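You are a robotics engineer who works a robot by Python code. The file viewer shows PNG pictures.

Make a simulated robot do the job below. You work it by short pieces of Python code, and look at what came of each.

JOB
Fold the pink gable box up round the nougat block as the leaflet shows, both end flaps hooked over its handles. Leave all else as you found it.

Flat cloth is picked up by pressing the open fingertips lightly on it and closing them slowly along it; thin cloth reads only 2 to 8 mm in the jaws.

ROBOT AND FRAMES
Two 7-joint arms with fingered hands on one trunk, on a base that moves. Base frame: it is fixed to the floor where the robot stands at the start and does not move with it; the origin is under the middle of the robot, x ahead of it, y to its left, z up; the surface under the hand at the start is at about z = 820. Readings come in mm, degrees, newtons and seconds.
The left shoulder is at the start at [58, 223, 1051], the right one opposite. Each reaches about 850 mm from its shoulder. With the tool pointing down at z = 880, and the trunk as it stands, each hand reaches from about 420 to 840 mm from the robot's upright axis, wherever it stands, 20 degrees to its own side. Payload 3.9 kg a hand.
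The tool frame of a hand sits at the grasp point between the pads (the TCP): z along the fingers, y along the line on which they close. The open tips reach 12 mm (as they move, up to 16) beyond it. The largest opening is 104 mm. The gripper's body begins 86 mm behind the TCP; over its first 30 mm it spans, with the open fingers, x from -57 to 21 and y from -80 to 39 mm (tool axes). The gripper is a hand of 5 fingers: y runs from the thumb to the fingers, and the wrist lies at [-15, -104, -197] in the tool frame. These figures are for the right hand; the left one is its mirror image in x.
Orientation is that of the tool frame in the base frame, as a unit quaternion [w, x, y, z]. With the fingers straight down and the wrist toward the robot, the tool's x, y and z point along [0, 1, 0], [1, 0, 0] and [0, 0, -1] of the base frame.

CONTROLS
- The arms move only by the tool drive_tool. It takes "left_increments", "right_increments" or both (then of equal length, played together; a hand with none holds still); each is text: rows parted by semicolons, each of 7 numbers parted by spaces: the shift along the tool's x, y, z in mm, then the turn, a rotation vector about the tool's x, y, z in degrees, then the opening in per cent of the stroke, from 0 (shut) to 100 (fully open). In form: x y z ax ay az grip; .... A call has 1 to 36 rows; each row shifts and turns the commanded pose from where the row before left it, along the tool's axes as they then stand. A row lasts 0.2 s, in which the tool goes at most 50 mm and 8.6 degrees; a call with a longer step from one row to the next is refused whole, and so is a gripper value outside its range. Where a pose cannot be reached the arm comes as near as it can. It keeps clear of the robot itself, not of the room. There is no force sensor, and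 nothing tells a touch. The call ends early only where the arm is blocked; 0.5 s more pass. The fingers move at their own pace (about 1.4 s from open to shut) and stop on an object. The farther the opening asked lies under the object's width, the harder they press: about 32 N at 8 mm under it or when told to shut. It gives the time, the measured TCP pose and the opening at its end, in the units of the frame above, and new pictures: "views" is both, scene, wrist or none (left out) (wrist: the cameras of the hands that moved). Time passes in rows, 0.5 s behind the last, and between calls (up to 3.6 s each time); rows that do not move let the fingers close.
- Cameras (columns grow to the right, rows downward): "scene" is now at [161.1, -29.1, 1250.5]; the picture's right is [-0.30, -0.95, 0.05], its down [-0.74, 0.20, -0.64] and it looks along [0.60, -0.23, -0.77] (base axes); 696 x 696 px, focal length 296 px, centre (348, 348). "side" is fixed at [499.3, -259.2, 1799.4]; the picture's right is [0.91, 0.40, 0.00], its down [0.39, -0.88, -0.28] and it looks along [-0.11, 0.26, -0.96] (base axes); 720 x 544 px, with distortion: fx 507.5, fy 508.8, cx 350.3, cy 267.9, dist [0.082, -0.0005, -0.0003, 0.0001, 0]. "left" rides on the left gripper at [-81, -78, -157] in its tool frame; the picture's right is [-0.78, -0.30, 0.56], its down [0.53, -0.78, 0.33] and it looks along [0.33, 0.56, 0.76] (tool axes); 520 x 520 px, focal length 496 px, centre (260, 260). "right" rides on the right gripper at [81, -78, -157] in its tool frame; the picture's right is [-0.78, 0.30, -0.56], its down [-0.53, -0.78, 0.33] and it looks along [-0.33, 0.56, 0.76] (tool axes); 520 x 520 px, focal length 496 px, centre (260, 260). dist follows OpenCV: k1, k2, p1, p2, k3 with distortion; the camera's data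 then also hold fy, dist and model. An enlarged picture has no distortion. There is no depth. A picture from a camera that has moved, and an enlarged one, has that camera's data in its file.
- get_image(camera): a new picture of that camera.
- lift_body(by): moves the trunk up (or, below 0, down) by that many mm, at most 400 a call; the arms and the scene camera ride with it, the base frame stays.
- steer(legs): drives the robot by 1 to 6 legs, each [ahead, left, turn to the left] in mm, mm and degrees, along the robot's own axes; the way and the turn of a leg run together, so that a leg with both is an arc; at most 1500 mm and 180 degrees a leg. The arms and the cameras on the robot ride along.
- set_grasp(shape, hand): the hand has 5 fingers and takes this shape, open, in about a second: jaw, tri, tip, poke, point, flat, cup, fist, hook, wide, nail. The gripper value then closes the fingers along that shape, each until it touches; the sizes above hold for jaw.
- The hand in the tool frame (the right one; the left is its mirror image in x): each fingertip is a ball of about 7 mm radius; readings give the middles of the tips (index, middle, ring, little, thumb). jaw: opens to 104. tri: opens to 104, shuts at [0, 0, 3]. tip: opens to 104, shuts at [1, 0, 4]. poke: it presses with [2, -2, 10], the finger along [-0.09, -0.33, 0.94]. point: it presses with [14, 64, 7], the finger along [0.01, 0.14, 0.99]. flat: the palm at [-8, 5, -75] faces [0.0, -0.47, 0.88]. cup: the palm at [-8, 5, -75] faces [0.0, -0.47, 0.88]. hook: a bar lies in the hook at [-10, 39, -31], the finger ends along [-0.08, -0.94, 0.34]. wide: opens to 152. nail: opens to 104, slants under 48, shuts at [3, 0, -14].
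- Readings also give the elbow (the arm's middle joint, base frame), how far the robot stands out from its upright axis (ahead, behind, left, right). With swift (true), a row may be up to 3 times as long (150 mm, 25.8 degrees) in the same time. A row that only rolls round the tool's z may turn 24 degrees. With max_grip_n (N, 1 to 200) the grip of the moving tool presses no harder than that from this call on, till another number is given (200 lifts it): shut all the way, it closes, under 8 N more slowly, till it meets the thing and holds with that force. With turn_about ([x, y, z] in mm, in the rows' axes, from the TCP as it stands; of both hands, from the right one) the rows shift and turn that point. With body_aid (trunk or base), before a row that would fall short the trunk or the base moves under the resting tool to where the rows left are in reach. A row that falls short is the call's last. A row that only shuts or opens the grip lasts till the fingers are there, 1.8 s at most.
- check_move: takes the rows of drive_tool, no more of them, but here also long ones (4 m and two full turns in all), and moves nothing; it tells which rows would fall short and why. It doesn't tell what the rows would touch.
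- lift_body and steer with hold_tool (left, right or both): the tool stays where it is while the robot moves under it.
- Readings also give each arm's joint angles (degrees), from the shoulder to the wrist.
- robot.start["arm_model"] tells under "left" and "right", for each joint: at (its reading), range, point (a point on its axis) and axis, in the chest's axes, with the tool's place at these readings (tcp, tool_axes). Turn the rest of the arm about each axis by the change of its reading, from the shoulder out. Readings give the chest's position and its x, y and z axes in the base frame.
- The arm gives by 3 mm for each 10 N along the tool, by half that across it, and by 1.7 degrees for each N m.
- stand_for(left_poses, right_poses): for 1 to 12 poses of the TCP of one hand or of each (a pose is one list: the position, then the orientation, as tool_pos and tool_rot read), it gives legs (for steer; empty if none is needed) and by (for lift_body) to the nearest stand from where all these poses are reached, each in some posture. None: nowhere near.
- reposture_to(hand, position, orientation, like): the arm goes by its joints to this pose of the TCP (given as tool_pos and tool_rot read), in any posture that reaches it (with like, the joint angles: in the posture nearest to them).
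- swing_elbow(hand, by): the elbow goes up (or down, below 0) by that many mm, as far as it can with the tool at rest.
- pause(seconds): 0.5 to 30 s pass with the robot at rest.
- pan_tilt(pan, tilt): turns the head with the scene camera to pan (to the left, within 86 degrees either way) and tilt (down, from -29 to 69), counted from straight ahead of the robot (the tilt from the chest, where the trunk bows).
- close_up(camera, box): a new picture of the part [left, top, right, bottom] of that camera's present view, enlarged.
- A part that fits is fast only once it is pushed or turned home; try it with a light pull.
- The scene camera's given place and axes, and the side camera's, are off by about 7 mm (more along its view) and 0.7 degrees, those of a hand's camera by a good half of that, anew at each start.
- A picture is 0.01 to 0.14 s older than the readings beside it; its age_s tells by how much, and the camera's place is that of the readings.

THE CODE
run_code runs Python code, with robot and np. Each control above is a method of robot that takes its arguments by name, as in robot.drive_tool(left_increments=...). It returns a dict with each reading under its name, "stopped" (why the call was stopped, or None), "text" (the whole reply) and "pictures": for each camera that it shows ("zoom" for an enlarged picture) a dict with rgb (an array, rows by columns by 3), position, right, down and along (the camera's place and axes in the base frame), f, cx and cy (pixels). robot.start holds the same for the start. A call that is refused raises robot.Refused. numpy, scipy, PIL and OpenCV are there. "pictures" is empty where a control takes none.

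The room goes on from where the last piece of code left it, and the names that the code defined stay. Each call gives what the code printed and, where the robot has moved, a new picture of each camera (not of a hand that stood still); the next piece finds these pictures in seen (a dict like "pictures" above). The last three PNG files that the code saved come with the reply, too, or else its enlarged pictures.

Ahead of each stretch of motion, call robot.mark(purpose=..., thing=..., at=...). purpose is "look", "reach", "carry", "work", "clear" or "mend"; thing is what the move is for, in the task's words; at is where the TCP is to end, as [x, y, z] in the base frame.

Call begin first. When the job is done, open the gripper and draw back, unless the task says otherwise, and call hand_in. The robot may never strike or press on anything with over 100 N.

Request:
begin()

```text
The code runs in /workdir/runs/start0.
t: 0.0
left_tool_pos: [433.0, 58.6, 947.7]
left_tool_rot: [-0.002, 0.707, 0.707, 0.0]
left_opening: 103.8
left_shape: jaw
left_fingertips: [[-6.3, 57.9, 2.3], [11.3, 59.5, 4.3], [28.2, 60.0, 0.2], [43.4, 56.9, -18.8], [-0.2, -59.0, 2.0]]
left_joint angles: [92.3, 25.5, -62.1, 126.2, 58.8, -115.3, 83.4]
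left_elbow: [359.8, 348.2, 1020.1]
right_tool_pos: [453.3, -259.6, 949.2]
right_tool_rot: [-0.001, 0.707, 0.707, 0.0]
right_opening: 103.7
right_shape: jaw
right_fingertips: [[5.7, 57.6, 2.9], [-11.1, 58.5, 4.8], [-27.4, 59.1, -0.4], [-42.9, 56.2, -19.2], [-0.1, -58.6, 2.0]]
right_joint angles: [62.7, 47.0, -20.2, 128.7, 56.5, -115.1, 45.1]
right_elbow: [253.9, -457.0, 926.8]
trunk travel left (down, up): [-175.0, 216.0]
robot x, y, heading: [-0.4, 1.2, -0.0]
stands out: [529.0, 424.0, 420.0, 538.0]
chest position: [20.5, -1.4, 1057.0]
chest axes: [[0.9857, 0.0001, -0.1683], [0.0, 1.0, 0.0009], [0.1683, -0.0009, 0.9857]]
head pan, tilt: [-18.0, 40.8]
at 0 s; pictures: scene, right, left, side
```

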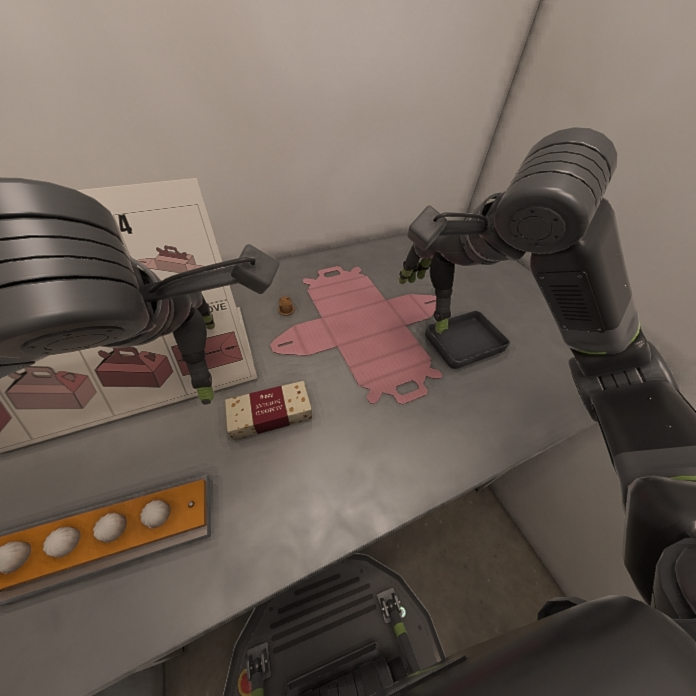

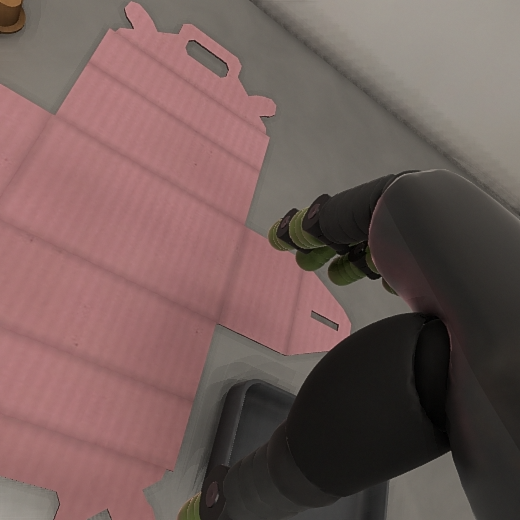

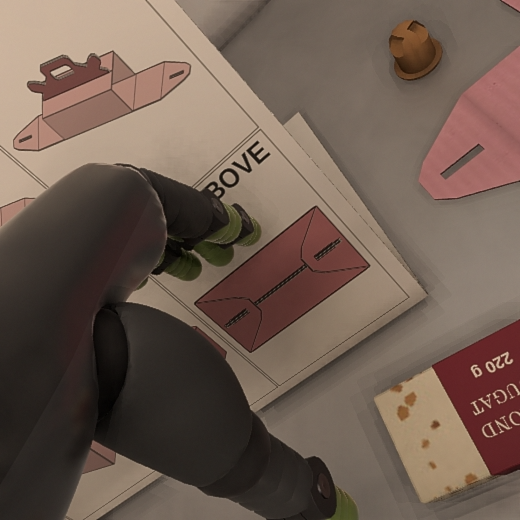

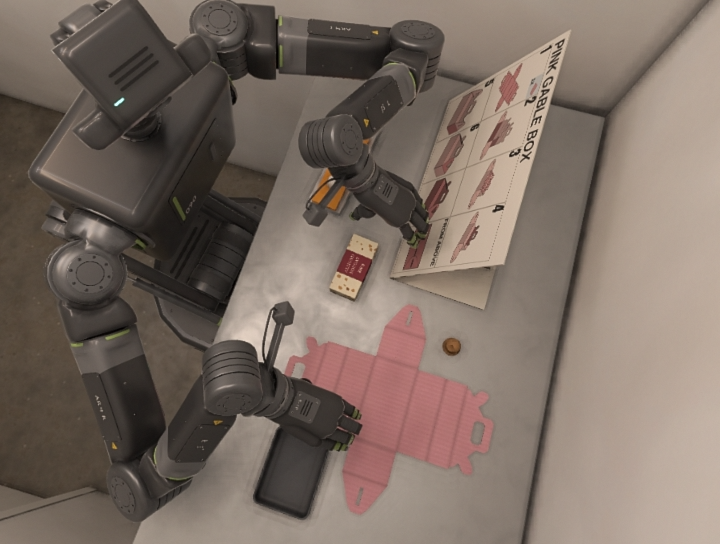

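```python
import numpy as np
from PIL import Image
print(robot.start.keys())
print(robot.start['arm_model'])
r=robot.close_up(camera='side', box=[380,20,590,290])
Image.fromarray(r['pictures']['zoom']['rgb']).save('a.png')
print({k:v for k,v in r['pictures']['zoom'].items() if k!='rgb'})
r=robot.close_up(camera='side', box=[270,290,510,530])
Image.fromarray(r['pictures']['zoom']['rgb']).save('b.png')
print({k:v for k,v in r['pictures']['zoom'].items() if k!='rgb'})
r=robot.close_up(camera='scene', box=[210,240,490,450])
Image.fromarray(r['pictures']['zoom']['rgb']).save('c.png')
print({k:v for k,v in r['pictures']['zoom'].items() if k!='rgb'})
```

```text
dict_keys(['stopped', 'text', 't', 'left_tool_pos', 'left_tool_rot', 'left_opening', 'left_shape', 'left_fingertips', 'left_joint angles', 'left_elbow', 'right_tool_pos', 'right_tool_rot', 'right_opening', 'right_shape', 'right_fingertips', 'right_joint angles', 'right_elbow', 'trunk travel left (down, up)', 'robot x, y, heading', 'stands out', 'chest position', 'chest axes', 'head pan, tilt', 'pictures', 'arm_model'])
{'left': {'at': [92.28, 25.54, -62.12, 126.16, 58.75, -115.28, 83.45], 'range': [[-66.0, 170.0], [-23.0, 147.0], [-147.0, 147.0], [2.0, 144.0], [-164.0, 164.0], [-115.0, 115.0], [-172.0, 172.0]], 'point': [[38.0, 154.5, 0.3], [38.0, 224.0, 0.2], [126.6, 266.3, 3.9], [340.6, 349.2, 22.1], [336.2, 259.9, 64.0], [286.7, 75.2, 139.8], [326.8, 75.2, 102.1]], 'axis': [[-0.0001, -1.0, 0.0009], [-0.0416, 0.0009, 0.9991], [-0.9016, -0.431, -0.0372], [0.2381, -0.4227, -0.8744], [0.2404, 0.898, -0.3686], [-0.6809, -0.1146, -0.7233], [-0.7282, 0.0006, 0.6854]], 'slides': [False, False, False, False, False, False, False], 'tcp': [423.0, 60.1, -36.9], 'tool_axes': [[0.0001, 1.0, -0.0008], [0.9856, 0.0, 0.169], [0.169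, -0.0008, -0.9856]]}, 'right': {'at': [62.74, 46.97, -20.22, 128.75, 56.48, -115.11, 45.12], 'range': [[-66.0, 170.0], [-23.0, 147.0], [-147.0, 147.0], [2.0, 144.0], [-164.0, 164.0], [-115.0, 115.0], [-172.0, 172.0]], 'point': [[38.0, -152.6, 0.5], [38.0, -222.1, 0.6], [97.6, -294.0, -30.0], [249.9, -457.0, -86.9], [280.1, -403.3, -9.6], [306.7, -271.3, 145.8], [346.7, -271.3, 108.1]], 'axis': [[-0.0001, -1.0, 0.0009], [-0.4565, -0.0007, -0.8897], [0.607, -0.7314, -0.3108], [-0.4526, -0.6397, 0.6213], [0.1295, 0.6422, 0.7556], [0.4856, -0.7054, 0.5163], [0.7279, -0.0008, -0.6857]], 'slides': [False, False, False, False, False, False, False], 'tcp': [442.9, -256.4, -31.0], 'tool_axes': [[0.0004, 1.0, -0.0007], [0.9857, -0.0003, 0.1687], [0.1687, -0.0008, -0.9857]]}}
{'position': array([ 499.3, -259.2, 1799.4]), 'right': array([0.9148, 0.4038, 0.    ]), 'down': array([ 0.3874, -0.8778, -0.2817]), 'along': array([-0.1137,  0.2577, -0.9595]), 'f': 1047.9, 'cx': 86.7, 'cy': 500.8, 'age_s': 0.049}
{'position': array([ 499.3, -259.2, 1799.4]), 'right': array([0.9148, 0.4038, 0.    ]), 'down': array([ 0.3874, -0.8778, -0.2817]), 'along': array([-0.1137,  0.2577, -0.9595]), 'f': 1184.1, 'cx': 268.6, 'cy': -51.2, 'age_s': 0.049}
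{'position': array([ 161.1,  -29.1, 1250.5]), 'right': array([-0.3038, -0.9514,  0.051 ]), 'down': array([-0.7401,  0.2019, -0.6414]), 'along': array([ 0.5999, -0.2326, -0.7655]), 'f': 734.7, 'cx': 343.0, 'cy': 355.5, 'age_s': 0.038}
at 0 s; pictures: a.png, b.png, c.png
```

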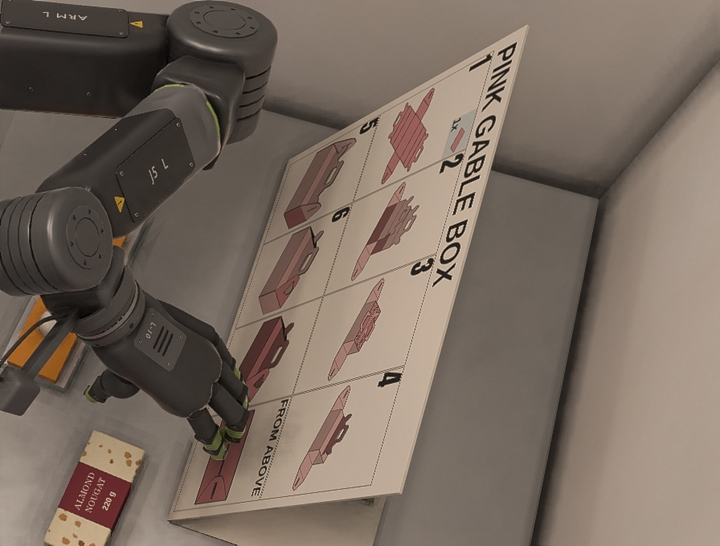

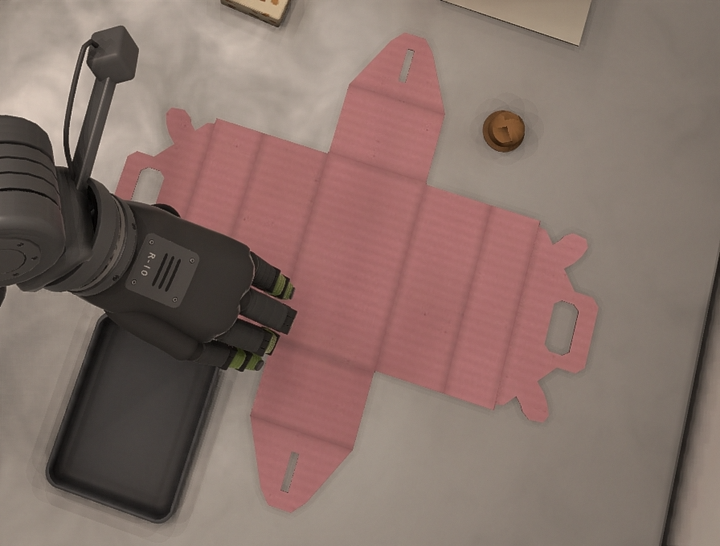

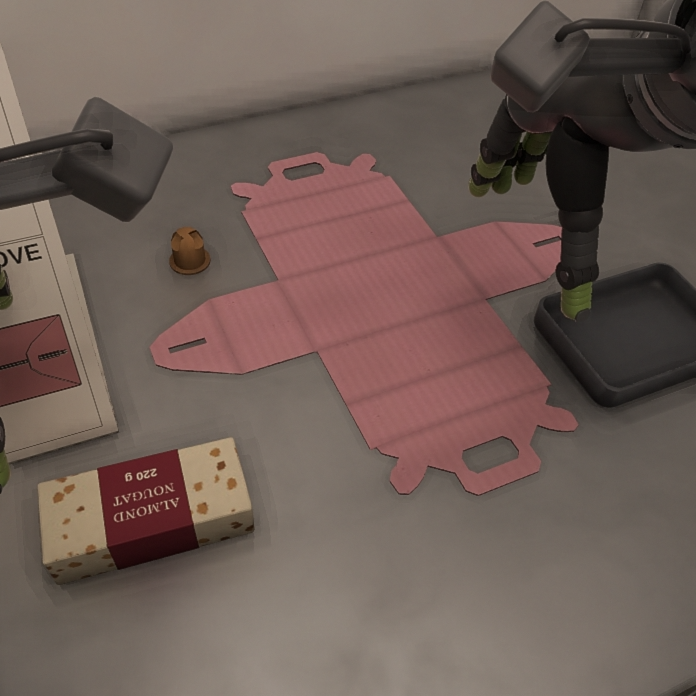

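```python
import cv2
def zoom(cam, box):
    r=robot.close_up(camera=cam, box=box)
    return r['pictures']['zoom']
def save(im,name):
    Image.fromarray(im).save(name)
z1=zoom('side',[430,50,560,160]); z2=zoom('side',[410,140,540,280])
z3=zoom('scene',[0,300,250,450])
save(np.rot90(z1['rgb']).copy(),'a.png'); save(np.rot90(z2['rgb']).copy(),'b.png'); save(z3['rgb'],'c.png')
print(z1['rgb'].shape)
```

```text
(546, 720, 3)
at 0 s; pictures: a.png, b.png, c.png
```

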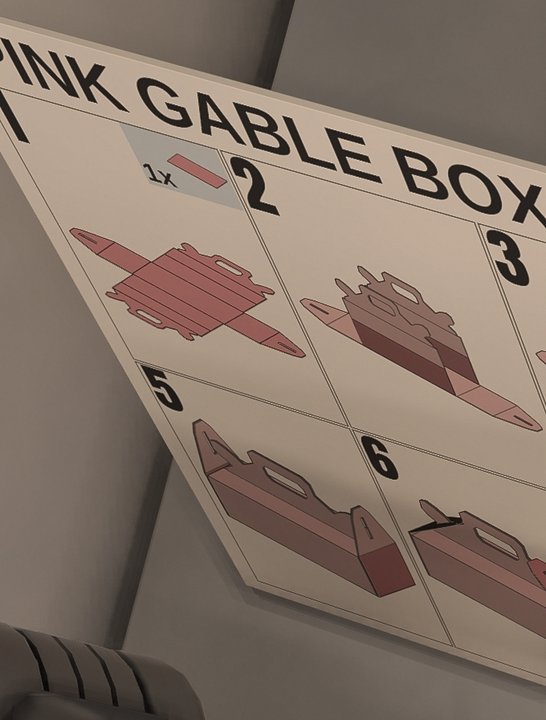

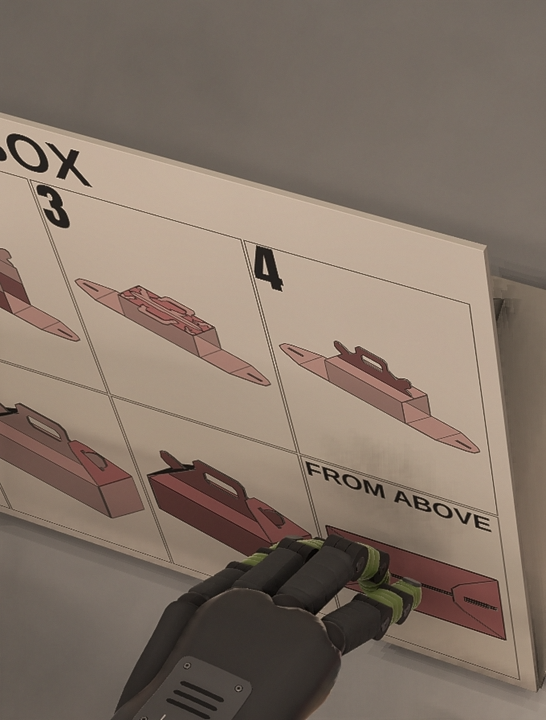

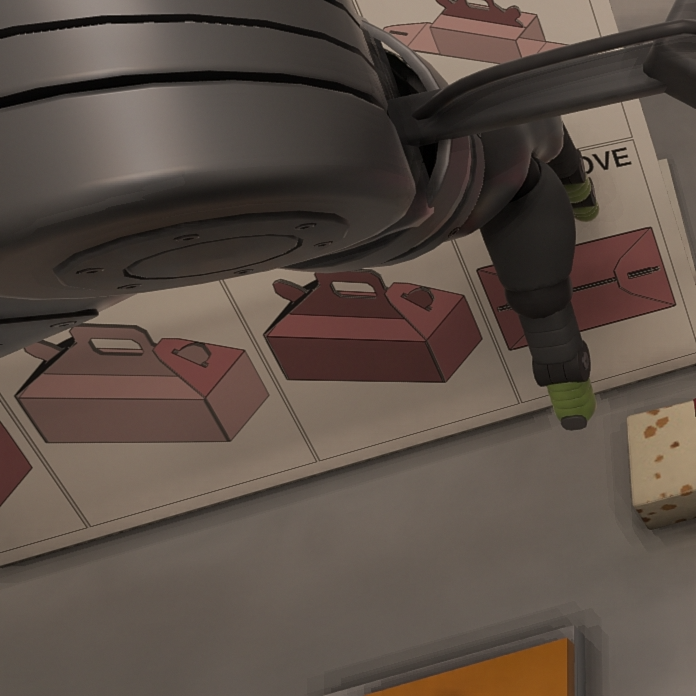

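```python
def cam(p): return {k:(np.array(v) if k in('position','right','down','along') else v) for k,v in p.items()}
def proj(p,X):
    X=np.atleast_2d(np.array(X,float))-np.array(p['position'])
    z=X@np.array(p['along'])
    x=X@np.array(p['right'])/z; y=X@np.array(p['down'])/z
    fy=p.get('fy',p['f'])
    if 'dist' in p and p['dist'] is not None:
        k1,k2,p1,p2,k3=p['dist']; r2=x*x+y*y
        s=1+k1*r2+k2*r2**2+k3*r2**3
        x,y=x*s+2*p1*x*y+p2*(r2+2*x*x), y*s+p1*(r2+2*y*y)+2*p2*x*y
    return np.stack([p['cx']+p['f']*x,p['cy']+fy*y],-1)
def ray(p,u,v):
    fy=p.get('fy',p['f'])
    x=(u-p['cx'])/p['f']; y=(v-p['cy'])/fy
    if 'dist' in p and p['dist'] is not None:
        o=cv2.undistortPoints(np.array([[[u,v]]],float),np.array([[p['f'],0,p['cx']],[0,fy,p['cy']],[0,0,1]],float),np.array(p['dist'],float))
        x,y=o[0,0]
    d=np.array(p['along'])+x*np.array(p['right'])+y*np.array(p['down'])
    return np.array(p['position'],float), d/np.linalg.norm(d)
def onz(p,u,v,z):
    o,d=ray(p,u,v); return o+d*(z-o[2])/d[2]
def tri(*obs):
    A=np.zeros((3,3));b=np.zeros(3);L=[]
    for p,u,v in obs:
        o,d=ray(p,u,v); M=np.eye(3)-np.outer(d,d); A+=M;b+=M@o;L.append((o,M))
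    X=np.linalg.solve(A,b)
    return X,[round(float(np.linalg.norm(M@(X-o))),1) for o,M in L]
def ortho(p,x0,x1,y0,y1,z,s=2):
    # up = +x, left = +y
    xs=np.arange(x1,x0,-1/s); ys=np.arange(y1,y0,-1/s)
    XX,YY=np.meshgrid(xs,ys,indexing='ij')
    P=np.stack([XX.ravel(),YY.ravel(),np.full(XX.size,z)],-1)
    uv=proj(p,P).reshape(XX.shape+(2,)).astype(np.float32)
    return cv2.remap(p['rgb'],uv[...,0],uv[...,1],cv2.INTER_CUBIC)
def grid(im,x0,x1,y0,y1,s=2,step=50):
    im=im.copy()
    for x in np.arange(np.ceil(x0/step)*step,x1,step):
        r=int(round((x1-x)*s)); cv2.line(im,(0,r),(im.shape[1],r),(0,255,255),1); cv2.putText(im,str(int(x)),(2,r-2),0,0.4,(0,255,255))
    for y in np.arange(np.ceil(y0/step)*step,y1,step):
        c=int(round((y1-y)*s)); cv2.line(im,(c,0),(c,im.shape[0]),(0,255,255),1); cv2.putText(im,str(int(y)),(c+2,12),0,0.4,(0,255,255))
    return im
S0=robot.start['pictures']
print({k:v for k,v in S0['side'].items() if k!='rgb'})
zs=zoom('side',[270,290,510,530]); zc=zoom('scene',[210,240,490,450])
bx=(300,760,-420,120)
save(grid(ortho(zs,*bx,820),*bx),'a.png'); save(grid(ortho(zc,*bx,820),*bx),'b.png')
zl=zoom('side',[380,20,590,290])
src=np.float32([[527,26],[402,493],[168,520],[288,160]])
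H=cv2.getPerspectiveTransform(src,np.float32([[0,0],[1400,0],[1400,900],[0,900]]))
out=np.zeros((900,1400,3),np.uint8)
for box in ([380,20,590,290],[430,25,580,125],[420,90,550,180],[400,150,540,240],[385,200,520,290]):
    z=zoom('side',box)
    K=np.array([[zl['f']/z['f'],0,zl['cx']-z['cx']*zl['f']/z['f']],[0,zl['f']/z['f'],zl['cy']-z['cy']*zl['f']/z['f']],[0,0,1]])
    w=cv2.warpPerspective(z['rgb'],H@K,(1400,900),flags=cv2.INTER_CUBIC)
    m=cv2.warpPerspective(np.ones(z['rgb'].shape[:2],np.uint8),H@K,(1400,900))
    m=cv2.erode(m,np.ones((9,9),np.uint8))
    out[m>0]=w[m>0]
save(out,'c.png')
```

```text
{'position': array([ 499.3, -259.2, 1799.4]), 'right': array([0.9148, 0.4038, 0.    ]), 'down': array([ 0.3874, -0.8778, -0.2817]), 'along': array([-0.1137,  0.2577, -0.9595]), 'f': 507.5, 'cx': 350.3, 'cy': 267.9, 'fy': 508.8, 'dist': array([ 0.082 , -0.0005, -0.0003,  0.0001,  0.    ]), 'model': 'radial', 'age_s': 0.049}
at 0 s; pictures: a.png, b.png, c.png
```

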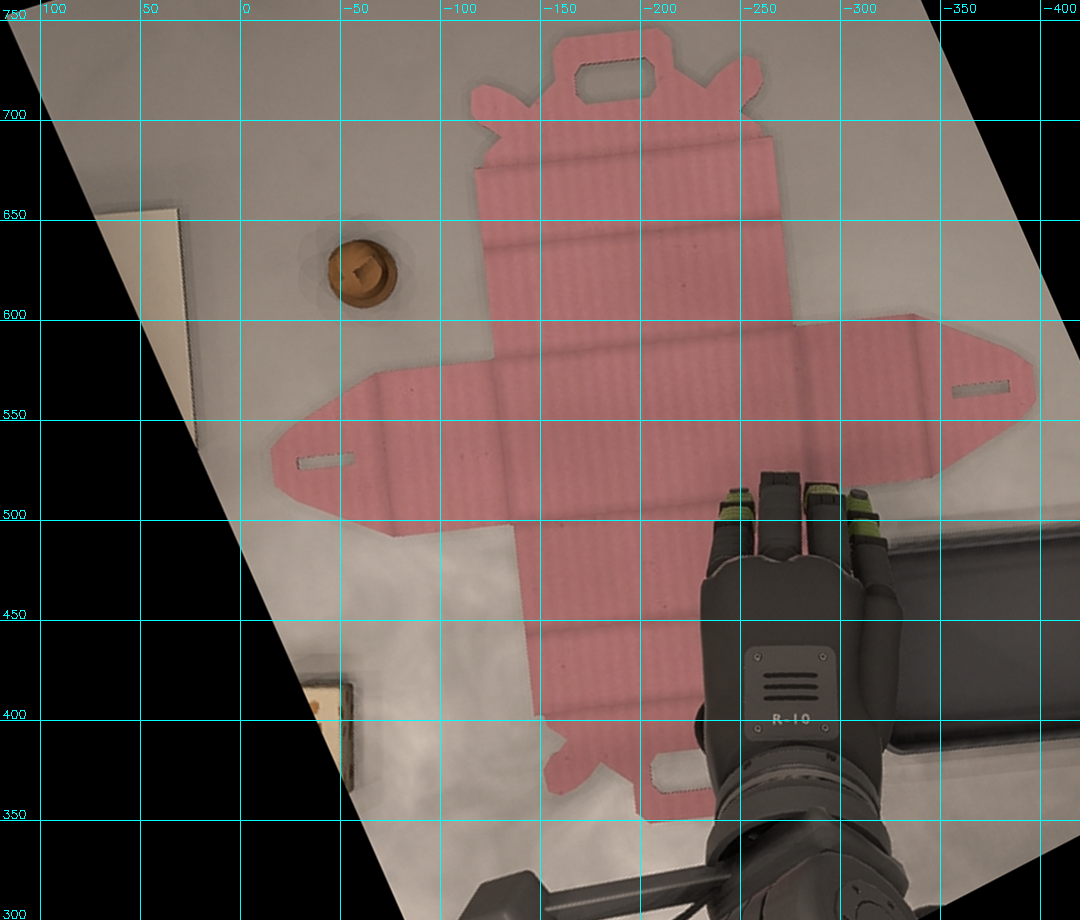

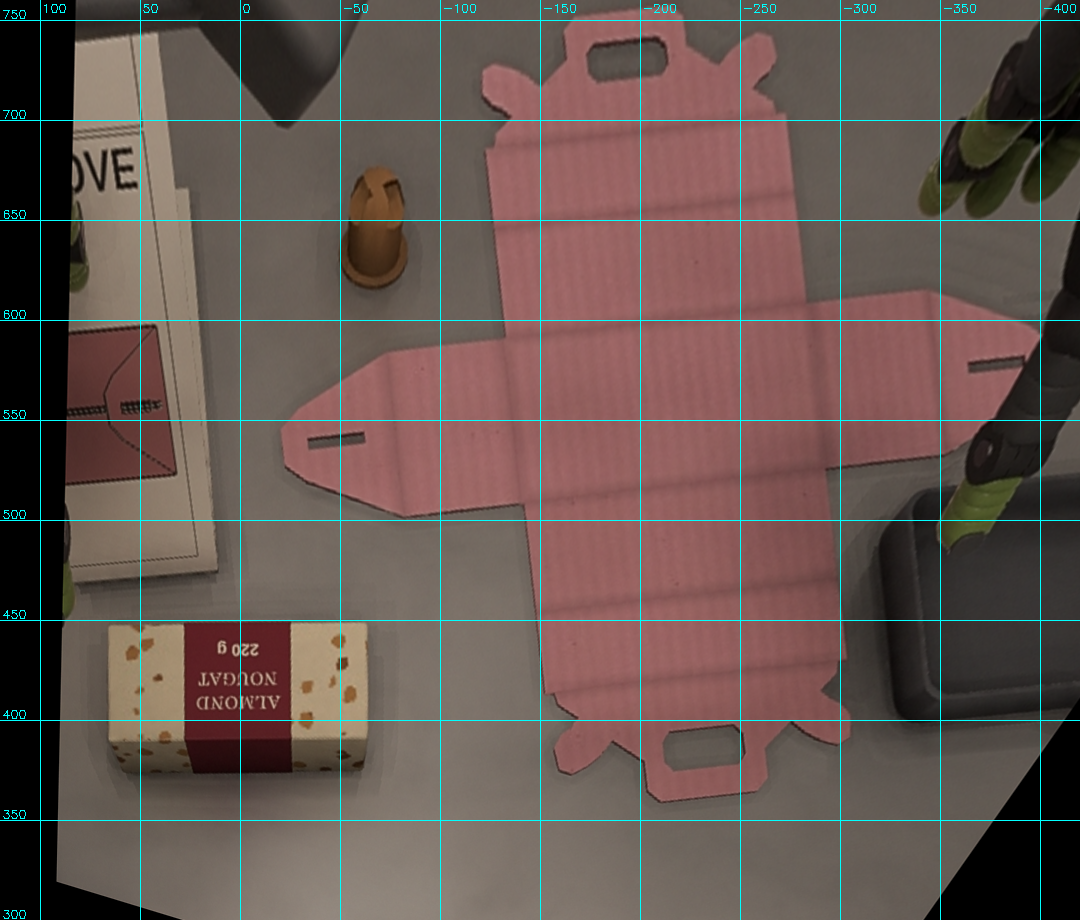

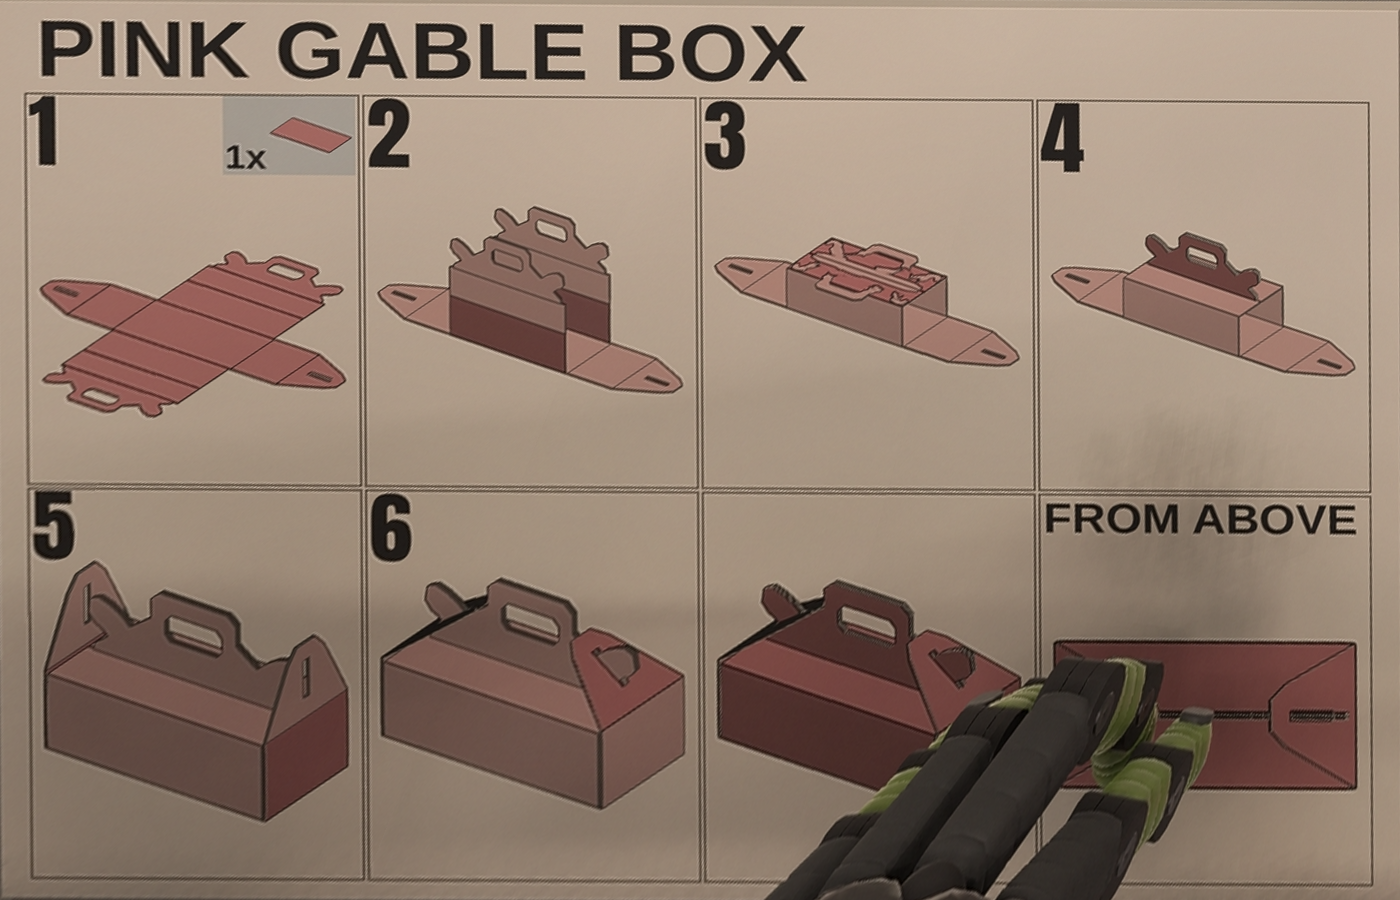

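```python
z1=zoom('right',[110,0,290,140]); z2=zoom('left',[400,80,520,220]); z3=zoom('scene',[355,355,455,415])
save(z1['rgb'],'a.png'); save(z2['rgb'],'b.png'); save(z3['rgb'],'c.png')
for z in (z1,z2,z3): print({k:v for k,v in z.items() if k!='rgb'})
```

```text
{'position': array([ 375.9, -176.7, 1107. ]), 'right': array([ 0.2964, -0.777 ,  0.5553]), 'down': array([-0.7779, -0.5338, -0.3317]), 'along': array([ 0.5542, -0.3336, -0.7627]), 'f': 1431.7, 'cx': 433.3, 'cy': 751.1, 'age_s': 0.035}
{'position': array([ 354.5,  -22.1, 1104.3]), 'right': array([-0.2976, -0.7755, -0.5569]), 'down': array([-0.7767,  0.5358, -0.3311]), 'along': array([ 0.5551,  0.3339, -0.7617]), 'f': 1840.8, 'cx': -445.7, 'cy': 668.6, 'age_s': 0.038}
{'position': array([ 161.1,  -29.1, 1250.5]), 'right': array([-0.3038, -0.9514,  0.051 ]), 'down': array([-0.7401,  0.2019, -0.6414]), 'along': array([ 0.5999, -0.2326, -0.7655]), 'f': 2057.2, 'cx': -48.7, 'cy': 90.5, 'age_s': 0.038}
at 0 s; pictures: a.png, b.png, c.png
```

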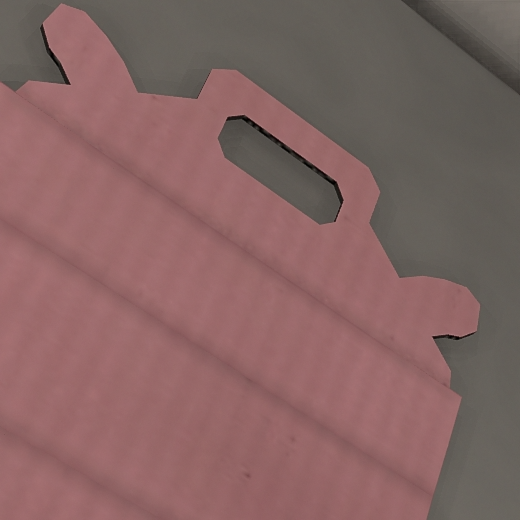

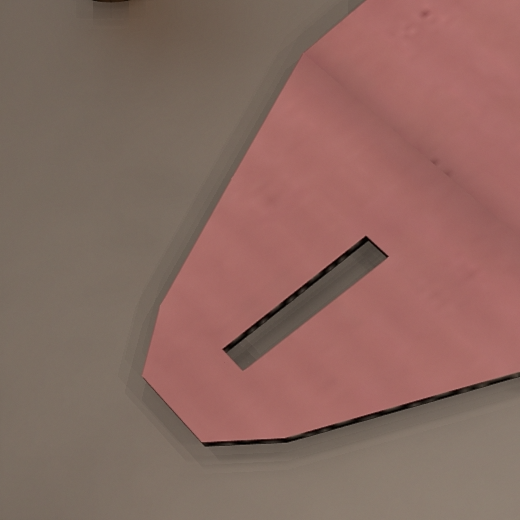

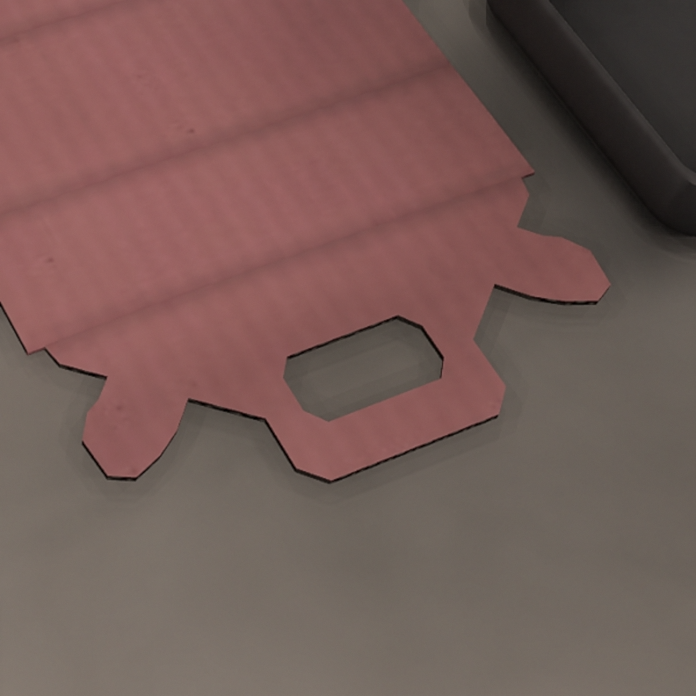

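```python
def pinkmask(rgb):
    a=rgb.astype(float)
    a=cv2.GaussianBlur(a,(0,0),0.8)
    r,g,b=a[...,0],a[...,1],a[...,2]
    return ((r-g)/(r+g+1)>0.14)&(r>90)&((g-b)/(g+b+1)<0.1)
def mosaic(camn,boxes,fr,u0,u1,v0,v1,z,s):
    us=np.arange(u1,u0,-1/s); vs=np.arange(v1,v0,-1/s)
    VV,UU=np.meshgrid(vs,us,indexing='ij')
    c,th=fr
    ev=np.array([np.cos(th),np.sin(th),0]); eu=np.array([-np.sin(th),np.cos(th),0])
    P=np.array([c[0],c[1],z])+UU.reshape(-1,1)*eu+VV.reshape(-1,1)*ev
    out=np.zeros(VV.shape+(3,),np.uint8)
    for p in boxes:
        uv=proj(p,P).reshape(VV.shape+(2,)).astype(np.float32)
        h,w=p['rgb'].shape[:2]
        m=(uv[...,0]>2)&(uv[...,0]<w-3)&(uv[...,1]>2)&(uv[...,1]<h-3)
        im=cv2.remap(p['rgb'],uv[...,0],uv[...,1],cv2.INTER_CUBIC)
        out[m]=im[m]
    return out
ZS={'far':zoom('side',[400,380,520,480]),'left':zoom('side',[345,295,465,385]),'right':zoom('side',[310,430,430,520]),'near':zoom('side',[270,325,390,415]),'mid':zoom('side',[330,350,450,450])}
fr=((548,-207.5),np.radians(6.1))
im=mosaic('side',[zs]+list(ZS.values()),fr,-200,200,-10,210,821.5,4)
def g2(im,u0,u1,v0,v1,s,step=10):
    im=im.copy(); o=im.copy()
    for v in np.arange(np.ceil(v0/step)*step,v1,step):
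        r=int(round((v1-v)*s)); cv2.line(o,(0,r),(im.shape[1],r),(0,255,255),1); cv2.putText(im,str(int(v)),(2,r-2),0,0.4,(0,255,255));cv2.putText(o,str(int(v)),(2,r-2),0,0.4,(0,255,255))
    for u in np.arange(np.ceil(u0/step)*step,u1,step):
        c=int(round((u1-u)*s)); cv2.line(o,(c,0),(c,im.shape[0]),(0,255,255),1); cv2.putText(im,str(int(u)),(c+2,12),0,0.35,(0,255,255));cv2.putText(o,str(int(u)),(c+2,12),0,0.35,(0,255,255))
    return cv2.addWeighted(im,0.7,o,0.3,0)
save(g2(im,-200,200,-10,210,4),'a.png')
im=mosaic('side',[zs]+list(ZS.values()),fr,-200,200,-210,210,821.5,4)
m=pinkmask(im).astype(np.uint8)
cs,_=cv2.findContours(m,cv2.RETR_CCOMP,cv2.CHAIN_APPROX_NONE)
for c in cs:
    if cv2.contourArea(c)>300:
        a=cv2.approxPolyDP(c,2.5,True)[:,0]
        print([(round(200-x/4,1),round(210-y/4,1)) for x,y in a.tolist()])
```

```text
[(-68.8, -48.2), (-66.5, -69.8), (-66.8, -72.5), (-69.0, -72.2), (-69.8, -56.5)]
[(25.2, 196.5), (31.0, 190.2), (31.0, 176.0), (45.2, 164.0), (53.0, 171.0), (59.8, 175.2), (67.5, 178.0), (73.2, 175.0), (74.2, 163.8), (70.5, 158.5), (65.8, 155.5), (61.5, 151.2), (61.5, 150.2), (69.8, 143.2), (71.2, 137.2), (75.8, 136.8), (76.0, 135.8), (75.8, 41.8), (77.5, 40.8), (136.2, 40.5), (181.0, 18.0), (192.0, 8.2), (192.0, -9.8), (181.5, -19.0), (135.5, -41.8), (77.2, -41.5), (75.8, -42.2), (75.0, -137.8), (70.8, -138.0), (69.2, -143.8), (60.2, -151.5), (65.0, -156.8), (69.8, -159.8), (73.5, -165.2), (72.2, -176.0), (66.8, -179.0), (59.0, -176.2), (52.0, -171.8), (44.5, -164.5), (29.8, -177.0), (29.8, -191.2), (24.0, -197.2), (-8.8, -197.2), (-10.2, -190.5), (-8.8, -183.2), (16.2, -183.2), (20.5, -178.0), (20.5, -168.2), (16.0, -163.0), (-5.2, -162.8), (-3.5, -157.8), (-3.2, -152.2), (-6.0, -144.2), (-10.0, -139.5), (-11.8, -99.0), (-14.0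, -83.5), (-15.5, -80.0), (-17.5, -79.0), (-17.8, -75.2), (-22.8, -60.0), (-23.8, -52.2), (-24.5, -50.8), (-26.8, -50.2), (-28.0, -42.2), (-30.8, -41.2), (-34.0, -36.0), (-41.5, -36.0), (-43.2, -37.0), (-45.8, -45.8), (-42.5, -70.0), (-43.8, -70.2), (-48.0, -37.5), (-50.2, -29.0), (-69.0, -31.0), (-69.5, -39.8), (-68.8, -46.8), (-71.8, -36.2), (-87.5, -38.5), (-88.5, -41.0), (-134.8, -40.8), (-179.8, -18.0), (-190.5, -8.2), (-190.5, 9.2), (-180.0, 18.8), (-134.5, 41.2), (-76.0, 41.2), (-74.2, 42.0), (-73.5, 136.8), (-69.5, 137.2), (-67.5, 143.2), (-59.0, 150.5), (-59.0, 151.5), (-63.5, 156.0), (-68.0, 158.8), (-71.8, 164.2), (-70.5, 175.5), (-65.2, 178.2), (-57.5, 175.8), (-50.0, 171.0), (-42.8, 164.2), (-28.5, 176.0), (-28.2, 190.5), (-22.0, 196.8)]
[(179.5, 1.8), (178.8, 2.5), (151.5, 2.5), (150.8, 1.8), (150.8, -3.0), (151.5, -3.8), (179.0, -3.8), (179.8, -2.5)]
[(-149.2, 3.0), (-177.5, 3.5), (-178.0, -1.8), (-177.0, -2.8), (-149.8, -2.8)]
[(21.5, 177.2), (17.0, 182.8), (-14.5, 182.8), (-19.0, 177.0), (-19.0, 168.2), (-14.0, 162.5), (17.0, 162.5), (21.5, 167.8)]
at 0 s; pictures: a.png
```

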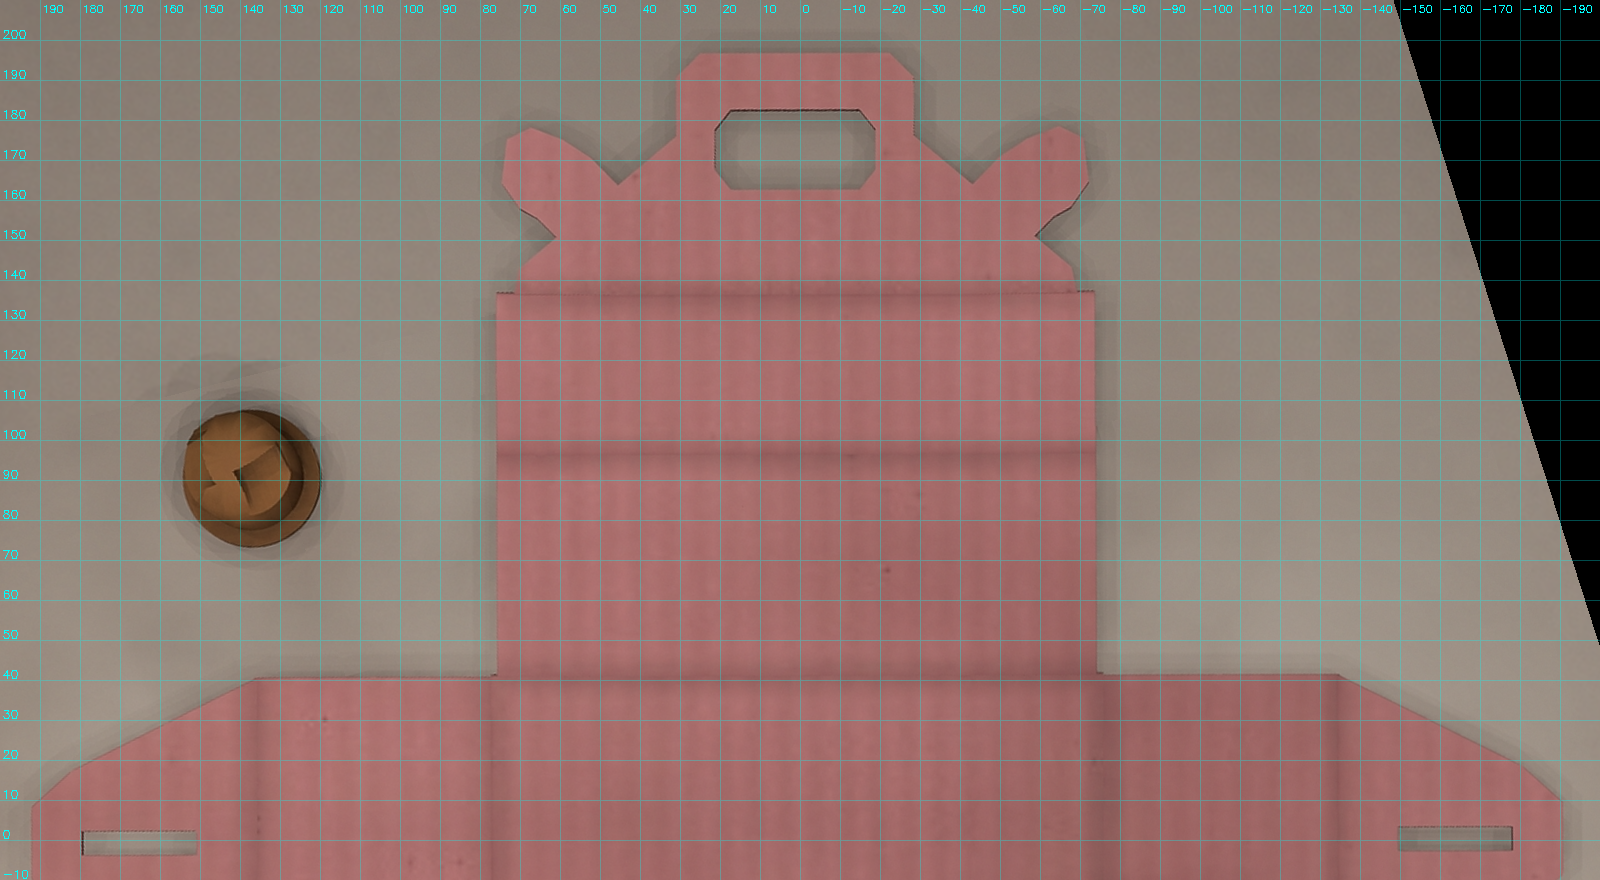

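```python
from scipy.spatial.transform import Rotation as Rot
from scipy.optimize import least_squares
from scipy import ndimage as ndi
Lh,Wh,Hw,Rw=75.0,41.3,55.4,40.5
Ue,He=76.0,59.0
hh=[(70.3,0),(68.6,6.1),(60,13.8),(64.3,18.8),(69.3,21.6),(73,27.1),(71.8,38.3),(66.3,41.2),(58.6,38.4),(51.5,33.8),(44,27),(29.7,39.1),(29.7,53.4),(23.6,59.8)]
HANDLE=hh+[(-a,b) for a,b in hh[::-1]]
HOLE=[(15.7,25.4),(20.3,30.7),(20.3,40.3),(15.7,45.7),(-15.7,45.7),(-20.3,40.3),(-20.3,30.7),(-15.7,25.4),(15.7,25.4)]
gg=[(41.1,0),(18.5,45.6),(8.8,56.3)]
GABLE=gg+[(-a,b) for a,b in gg[::-1]]
SLOT=[(3.1,15.1),(3.1,43.8),(-3.1,43.8),(-3.1,15.1),(3.1,15.1)]
def boxmodel(pose,ang,sc=1.0):
    # ang: dict far:(a,b,c) near:(a,b,c) left:(a,b) right:(a,b) degrees (fold toward inside positive)
    x,y,z,th=pose; th=np.radians(th)
    ev=np.array([np.cos(th),np.sin(th),0]); eu=np.array([-np.sin(th),np.cos(th),0]); ez=np.array([0,0,1.])
    c=np.array([x,y,z]); out={}
    def P(o,w,d,pts): return np.array([o+sc*(a*w+b*d) for a,b in pts])
    for n,sg in(('far',1),('near',-1)):
        if n not in ang: continue
        A=np.radians(np.cumsum(ang[n])); o=c+sg*Wh*sc*ev
        d=[sg*ev*np.cos(a)+ez*np.sin(a) for a in A]
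        out[n+'_w1']=P(o,eu,d[0],[(Lh,0),(Lh,Hw)]); out[n+'_w2']=P(o,eu,d[0],[(-Lh,0),(-Lh,Hw)])
        o=o+d[0]*Hw*sc
        out[n+'_r1']=P(o,eu,d[1],[(Lh,0),(Lh,Rw)]); out[n+'_r2']=P(o,eu,d[1],[(-Lh,0),(-Lh,Rw)])
        o=o+d[1]*Rw*sc
        out[n+'_h']=P(o,eu,d[2],HANDLE); out[n+'_hole']=P(o,eu,d[2],HOLE)
    for n,sg in(('left',1),('right',-1)):
        if n not in ang: continue
        A=np.radians(np.cumsum(ang[n])); o=c+sg*Ue*sc*eu
        d=[sg*eu*np.cos(a)+ez*np.sin(a) for a in A]
        out[n+'_w1']=P(o,ev,d[0],[(41.1,0),(41.1,He)]); out[n+'_w2']=P(o,ev,d[0],[(-41.1,0),(-41.1,He)])
        o=o+d[0]*He*sc
        out[n+'_g']=P(o,ev,d[1],GABLE); out[n+'_slot']=P(o,ev,d[1],SLOT)
    return out
def samp(poly,step=3,n=None):
    o=[]
    for i,(a,b) in enumerate(zip(poly[:-1],poly[1:])):
        k=n[i] if n is not None else max(1,int(np.linalg.norm(b-a)/step))
        for t in (np.arange(k)+.5)/k: o.append(a+(b-a)*t)
    return np.array(o)
M0=boxmodel((0,0,0,0),dict(far=(0,0,0),near=(0,0,0),left=(0,0),right=(0,0)))
NS={k:[max(1,int(np.linalg.norm(b-a)/3)) for a,b in zip(v[:-1],v[1:])] for k,v in M0.items()}
def allpts(M,keys=None): return np.vstack([samp(M[k],n=NS[k]) for k in (keys or M.keys())])
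def corr(p,c):
    q=dict(p); R=Rot.from_rotvec(np.radians(c[3:6])).as_matrix()
    for k in('right','down','along'): q[k]=R@np.array(p[k])
    q['position']=np.array(p['position'])+c[:3]; return q
def sdf(p):
    m=pinkmask(p['rgb'])
    return (ndi.distance_transform_edt(~m)-ndi.distance_transform_edt(m)).astype(float)
def draw(p,M,col=(0,255,0),im=None):
    im=(p['rgb'] if im is None else im).copy()
    for k,v in M.items():
        uv=proj(p,v); cv2.polylines(im,[np.round(uv*8).astype(np.int32)],False,col,1,cv2.LINE_AA,3)
    return im
views=[('side',zs)]+[('side',v) for v in ZS.values()]+[('scene',zc),('scene',zoom('scene',[290,255,410,345])),('scene',zoom('scene',[340,330,460,420])),('scene',zoom('scene',[260,300,360,380])),('scene',zoom('scene',[370,275,450,345]))]
views+=[('right',S0['right']),('right',zoom('right',[60,0,300,200])),('right',zoom('right',[190,200,380,390])),('right',zoom('right',[0,330,220,520])),('left',zoom('left',[360,0,520,240]))]
SD=[sdf(p) for n,p in views]
names=['side','scene','right','left']
def unpack(x):
    pose=x[:4]; ang=dict(far=x[4:7],near=x[7:10],left=x[10:12],right=x[12:14]); sc=x[14]
    return pose,ang,sc,{n:x[15+6*i:21+6*i] for i,n in enumerate(names)}
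def res(x,sel=None,ret=False):
    pose,ang,sc,C=unpack(x); P=allpts(boxmodel(pose,ang,sc)); R=[]
    for i,((n,p),sd) in enumerate(zip(views,SD)):
        q=corr(p,C[n]); uv=proj(q,P); h,w=sd.shape
        ok=(uv[:,0]>3)&(uv[:,0]<w-4)&(uv[:,1]>3)&(uv[:,1]<h-4)
        d=ndi.map_coordinates(sd,[uv[:,1],uv[:,0]],order=1,mode='nearest')*np.linalg.norm(P-q['position'],axis=1)/p['f']
        R.append((d,ok))
    if ret: return R
    pri=[np.array(ang['far'][1:])/5,np.array(ang['near'][1:])/5,np.array(ang['left'][1:])/5,np.array(ang['right'][1:])/5,[(pose[2]-821.5)/3]]
    for n in names:
        s=1 if n in('side','scene') else .55
        pri+= [C[n][:3]/(5*s),C[n][3:]/(.45*s)]
    return np.concatenate([d[s]*0.7 for (d,ok),s in zip(R,sel)]+pri)
x=np.r_[548,-206.7,821.5,6.1,np.zeros(10),1,np.zeros(24)]
x[15+6:15+8]=[-10,6]
for thr in (15,8,4,2,1,0.7):
    R=res(x,ret=True); sel=[ok&(np.abs(d)<thr) for d,ok in R]
    x=least_squares(res,x,args=(sel,),loss='soft_l1',f_scale=1.0,x_scale=np.r_[np.ones(14),.01,np.tile([1,1,1,.1,.1,.1],4)],max_nfev=25).x
    print(thr,[int(s.sum()) for s in sel],np.round(x[:15],2))
pose,ang,sc,C=unpack(x); print({k:np.round(v,2) for k,v in C.items()})
M=boxmodel(pose,ang,sc)
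save(draw(corr(S0['right'],C['right']),M),'a.png'); save(draw(corr(zc,C['scene']),M),'b.png'); save(draw(corr(views[-1][1],C['left']),M),'c.png')
for k in('far_h','near_h','left_g','right_g'): print(k,M[k][len(M[k])//2].round(1))
```

```text
15 [514, 161, 154, 139, 132, 70, 565, 274, 196, 165, 152, 338, 177, 128, 51, 87] [ 3.92950e+02 -1.30450e+02  1.06376e+03  6.21000e+00  6.70000e-01
 -7.70000e-01 -2.20000e-01  1.70000e-01 -9.00000e-02 -2.70000e-01
  2.20000e-01  1.00000e-02 -4.60000e-01  5.30000e-01  1.50000e-01]
8 [548, 161, 154, 138, 152, 73, 568, 275, 196, 166, 152, 350, 182, 128, 60, 80] [ 377.85 -114.61 1107.44    8.77  110.69    0.      0.     74.37    0.
    0.    108.89    0.    -42.33   -0.      0.  ]
4 [568, 0, 0, 553, 0, 0, 568, 568, 28, 143, 218, 568, 114, 418, 0, 0] [ 3.75480e+02 -1.76290e+02  1.10817e+03  1.26600e+01  1.17400e+02
  0.00000e+00  1.00000e-02  4.18700e+01 -2.00000e-02 -1.00000e-02
  7.82200e+01  0.00000e+00 -5.40800e+01 -1.00000e-02  0.00000e+00]
2 [568, 0, 0, 568, 0, 0, 568, 566, 11, 98, 198, 568, 84, 568, 26, 0] [ 3.75460e+02 -1.76280e+02  1.10818e+03  1.27700e+01  1.16510e+02
  1.00000e-02  1.00000e-02  4.14000e+01 -1.00000e-02  0.00000e+00
  7.64800e+01  0.00000e+00 -5.80200e+01 -1.00000e-02  0.00000e+00]
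1 [568, 0, 0, 568, 0, 0, 568, 568, 11, 97, 196, 568, 89, 568, 27, 0] [ 3.75460e+02 -1.76290e+02  1.10818e+03  1.28200e+01  1.16550e+02
  1.00000e-02  1.00000e-02  4.14700e+01 -1.00000e-02  0.00000e+00
  7.63200e+01  0.00000e+00 -5.80400e+01 -1.00000e-02  0.00000e+00]
0.7 [568, 0, 0, 568, 0, 0, 568, 568, 11, 97, 196, 568, 89, 568, 27, 0] [ 3.75460e+02 -1.76290e+02  1.10818e+03  1.28200e+01  1.16530e+02
  1.00000e-02  1.00000e-02  4.14600e+01 -1.00000e-02  0.00000e+00
  7.63100e+01  0.00000e+00 -5.80500e+01 -1.00000e-02  0.00000e+00]
{'side': array([-1.2528e+02,  8.5710e+01, -6.7030e+02,  1.0000e-02,  2.0000e-02,
       -0.0000e+00]), 'scene': array([ 213.55, -146.91, -141.59,    0.  ,    0.  ,   -0.  ]), 'right': array([-0.  ,  0.  ,  0.51, -0.  , -0.  ,  0.  ]), 'left': array([0., 0., 0., 0., 0., 0.])}
far_h [ 375.4 -176.3 1108.4]
near_h [ 375.2 -176.4 1108.3]
left_g [ 375.4 -176.1 1108.4]
right_g [ 375.5 -176.5 1108. ]
at 0 s; pictures: a.png, b.png, c.png
```

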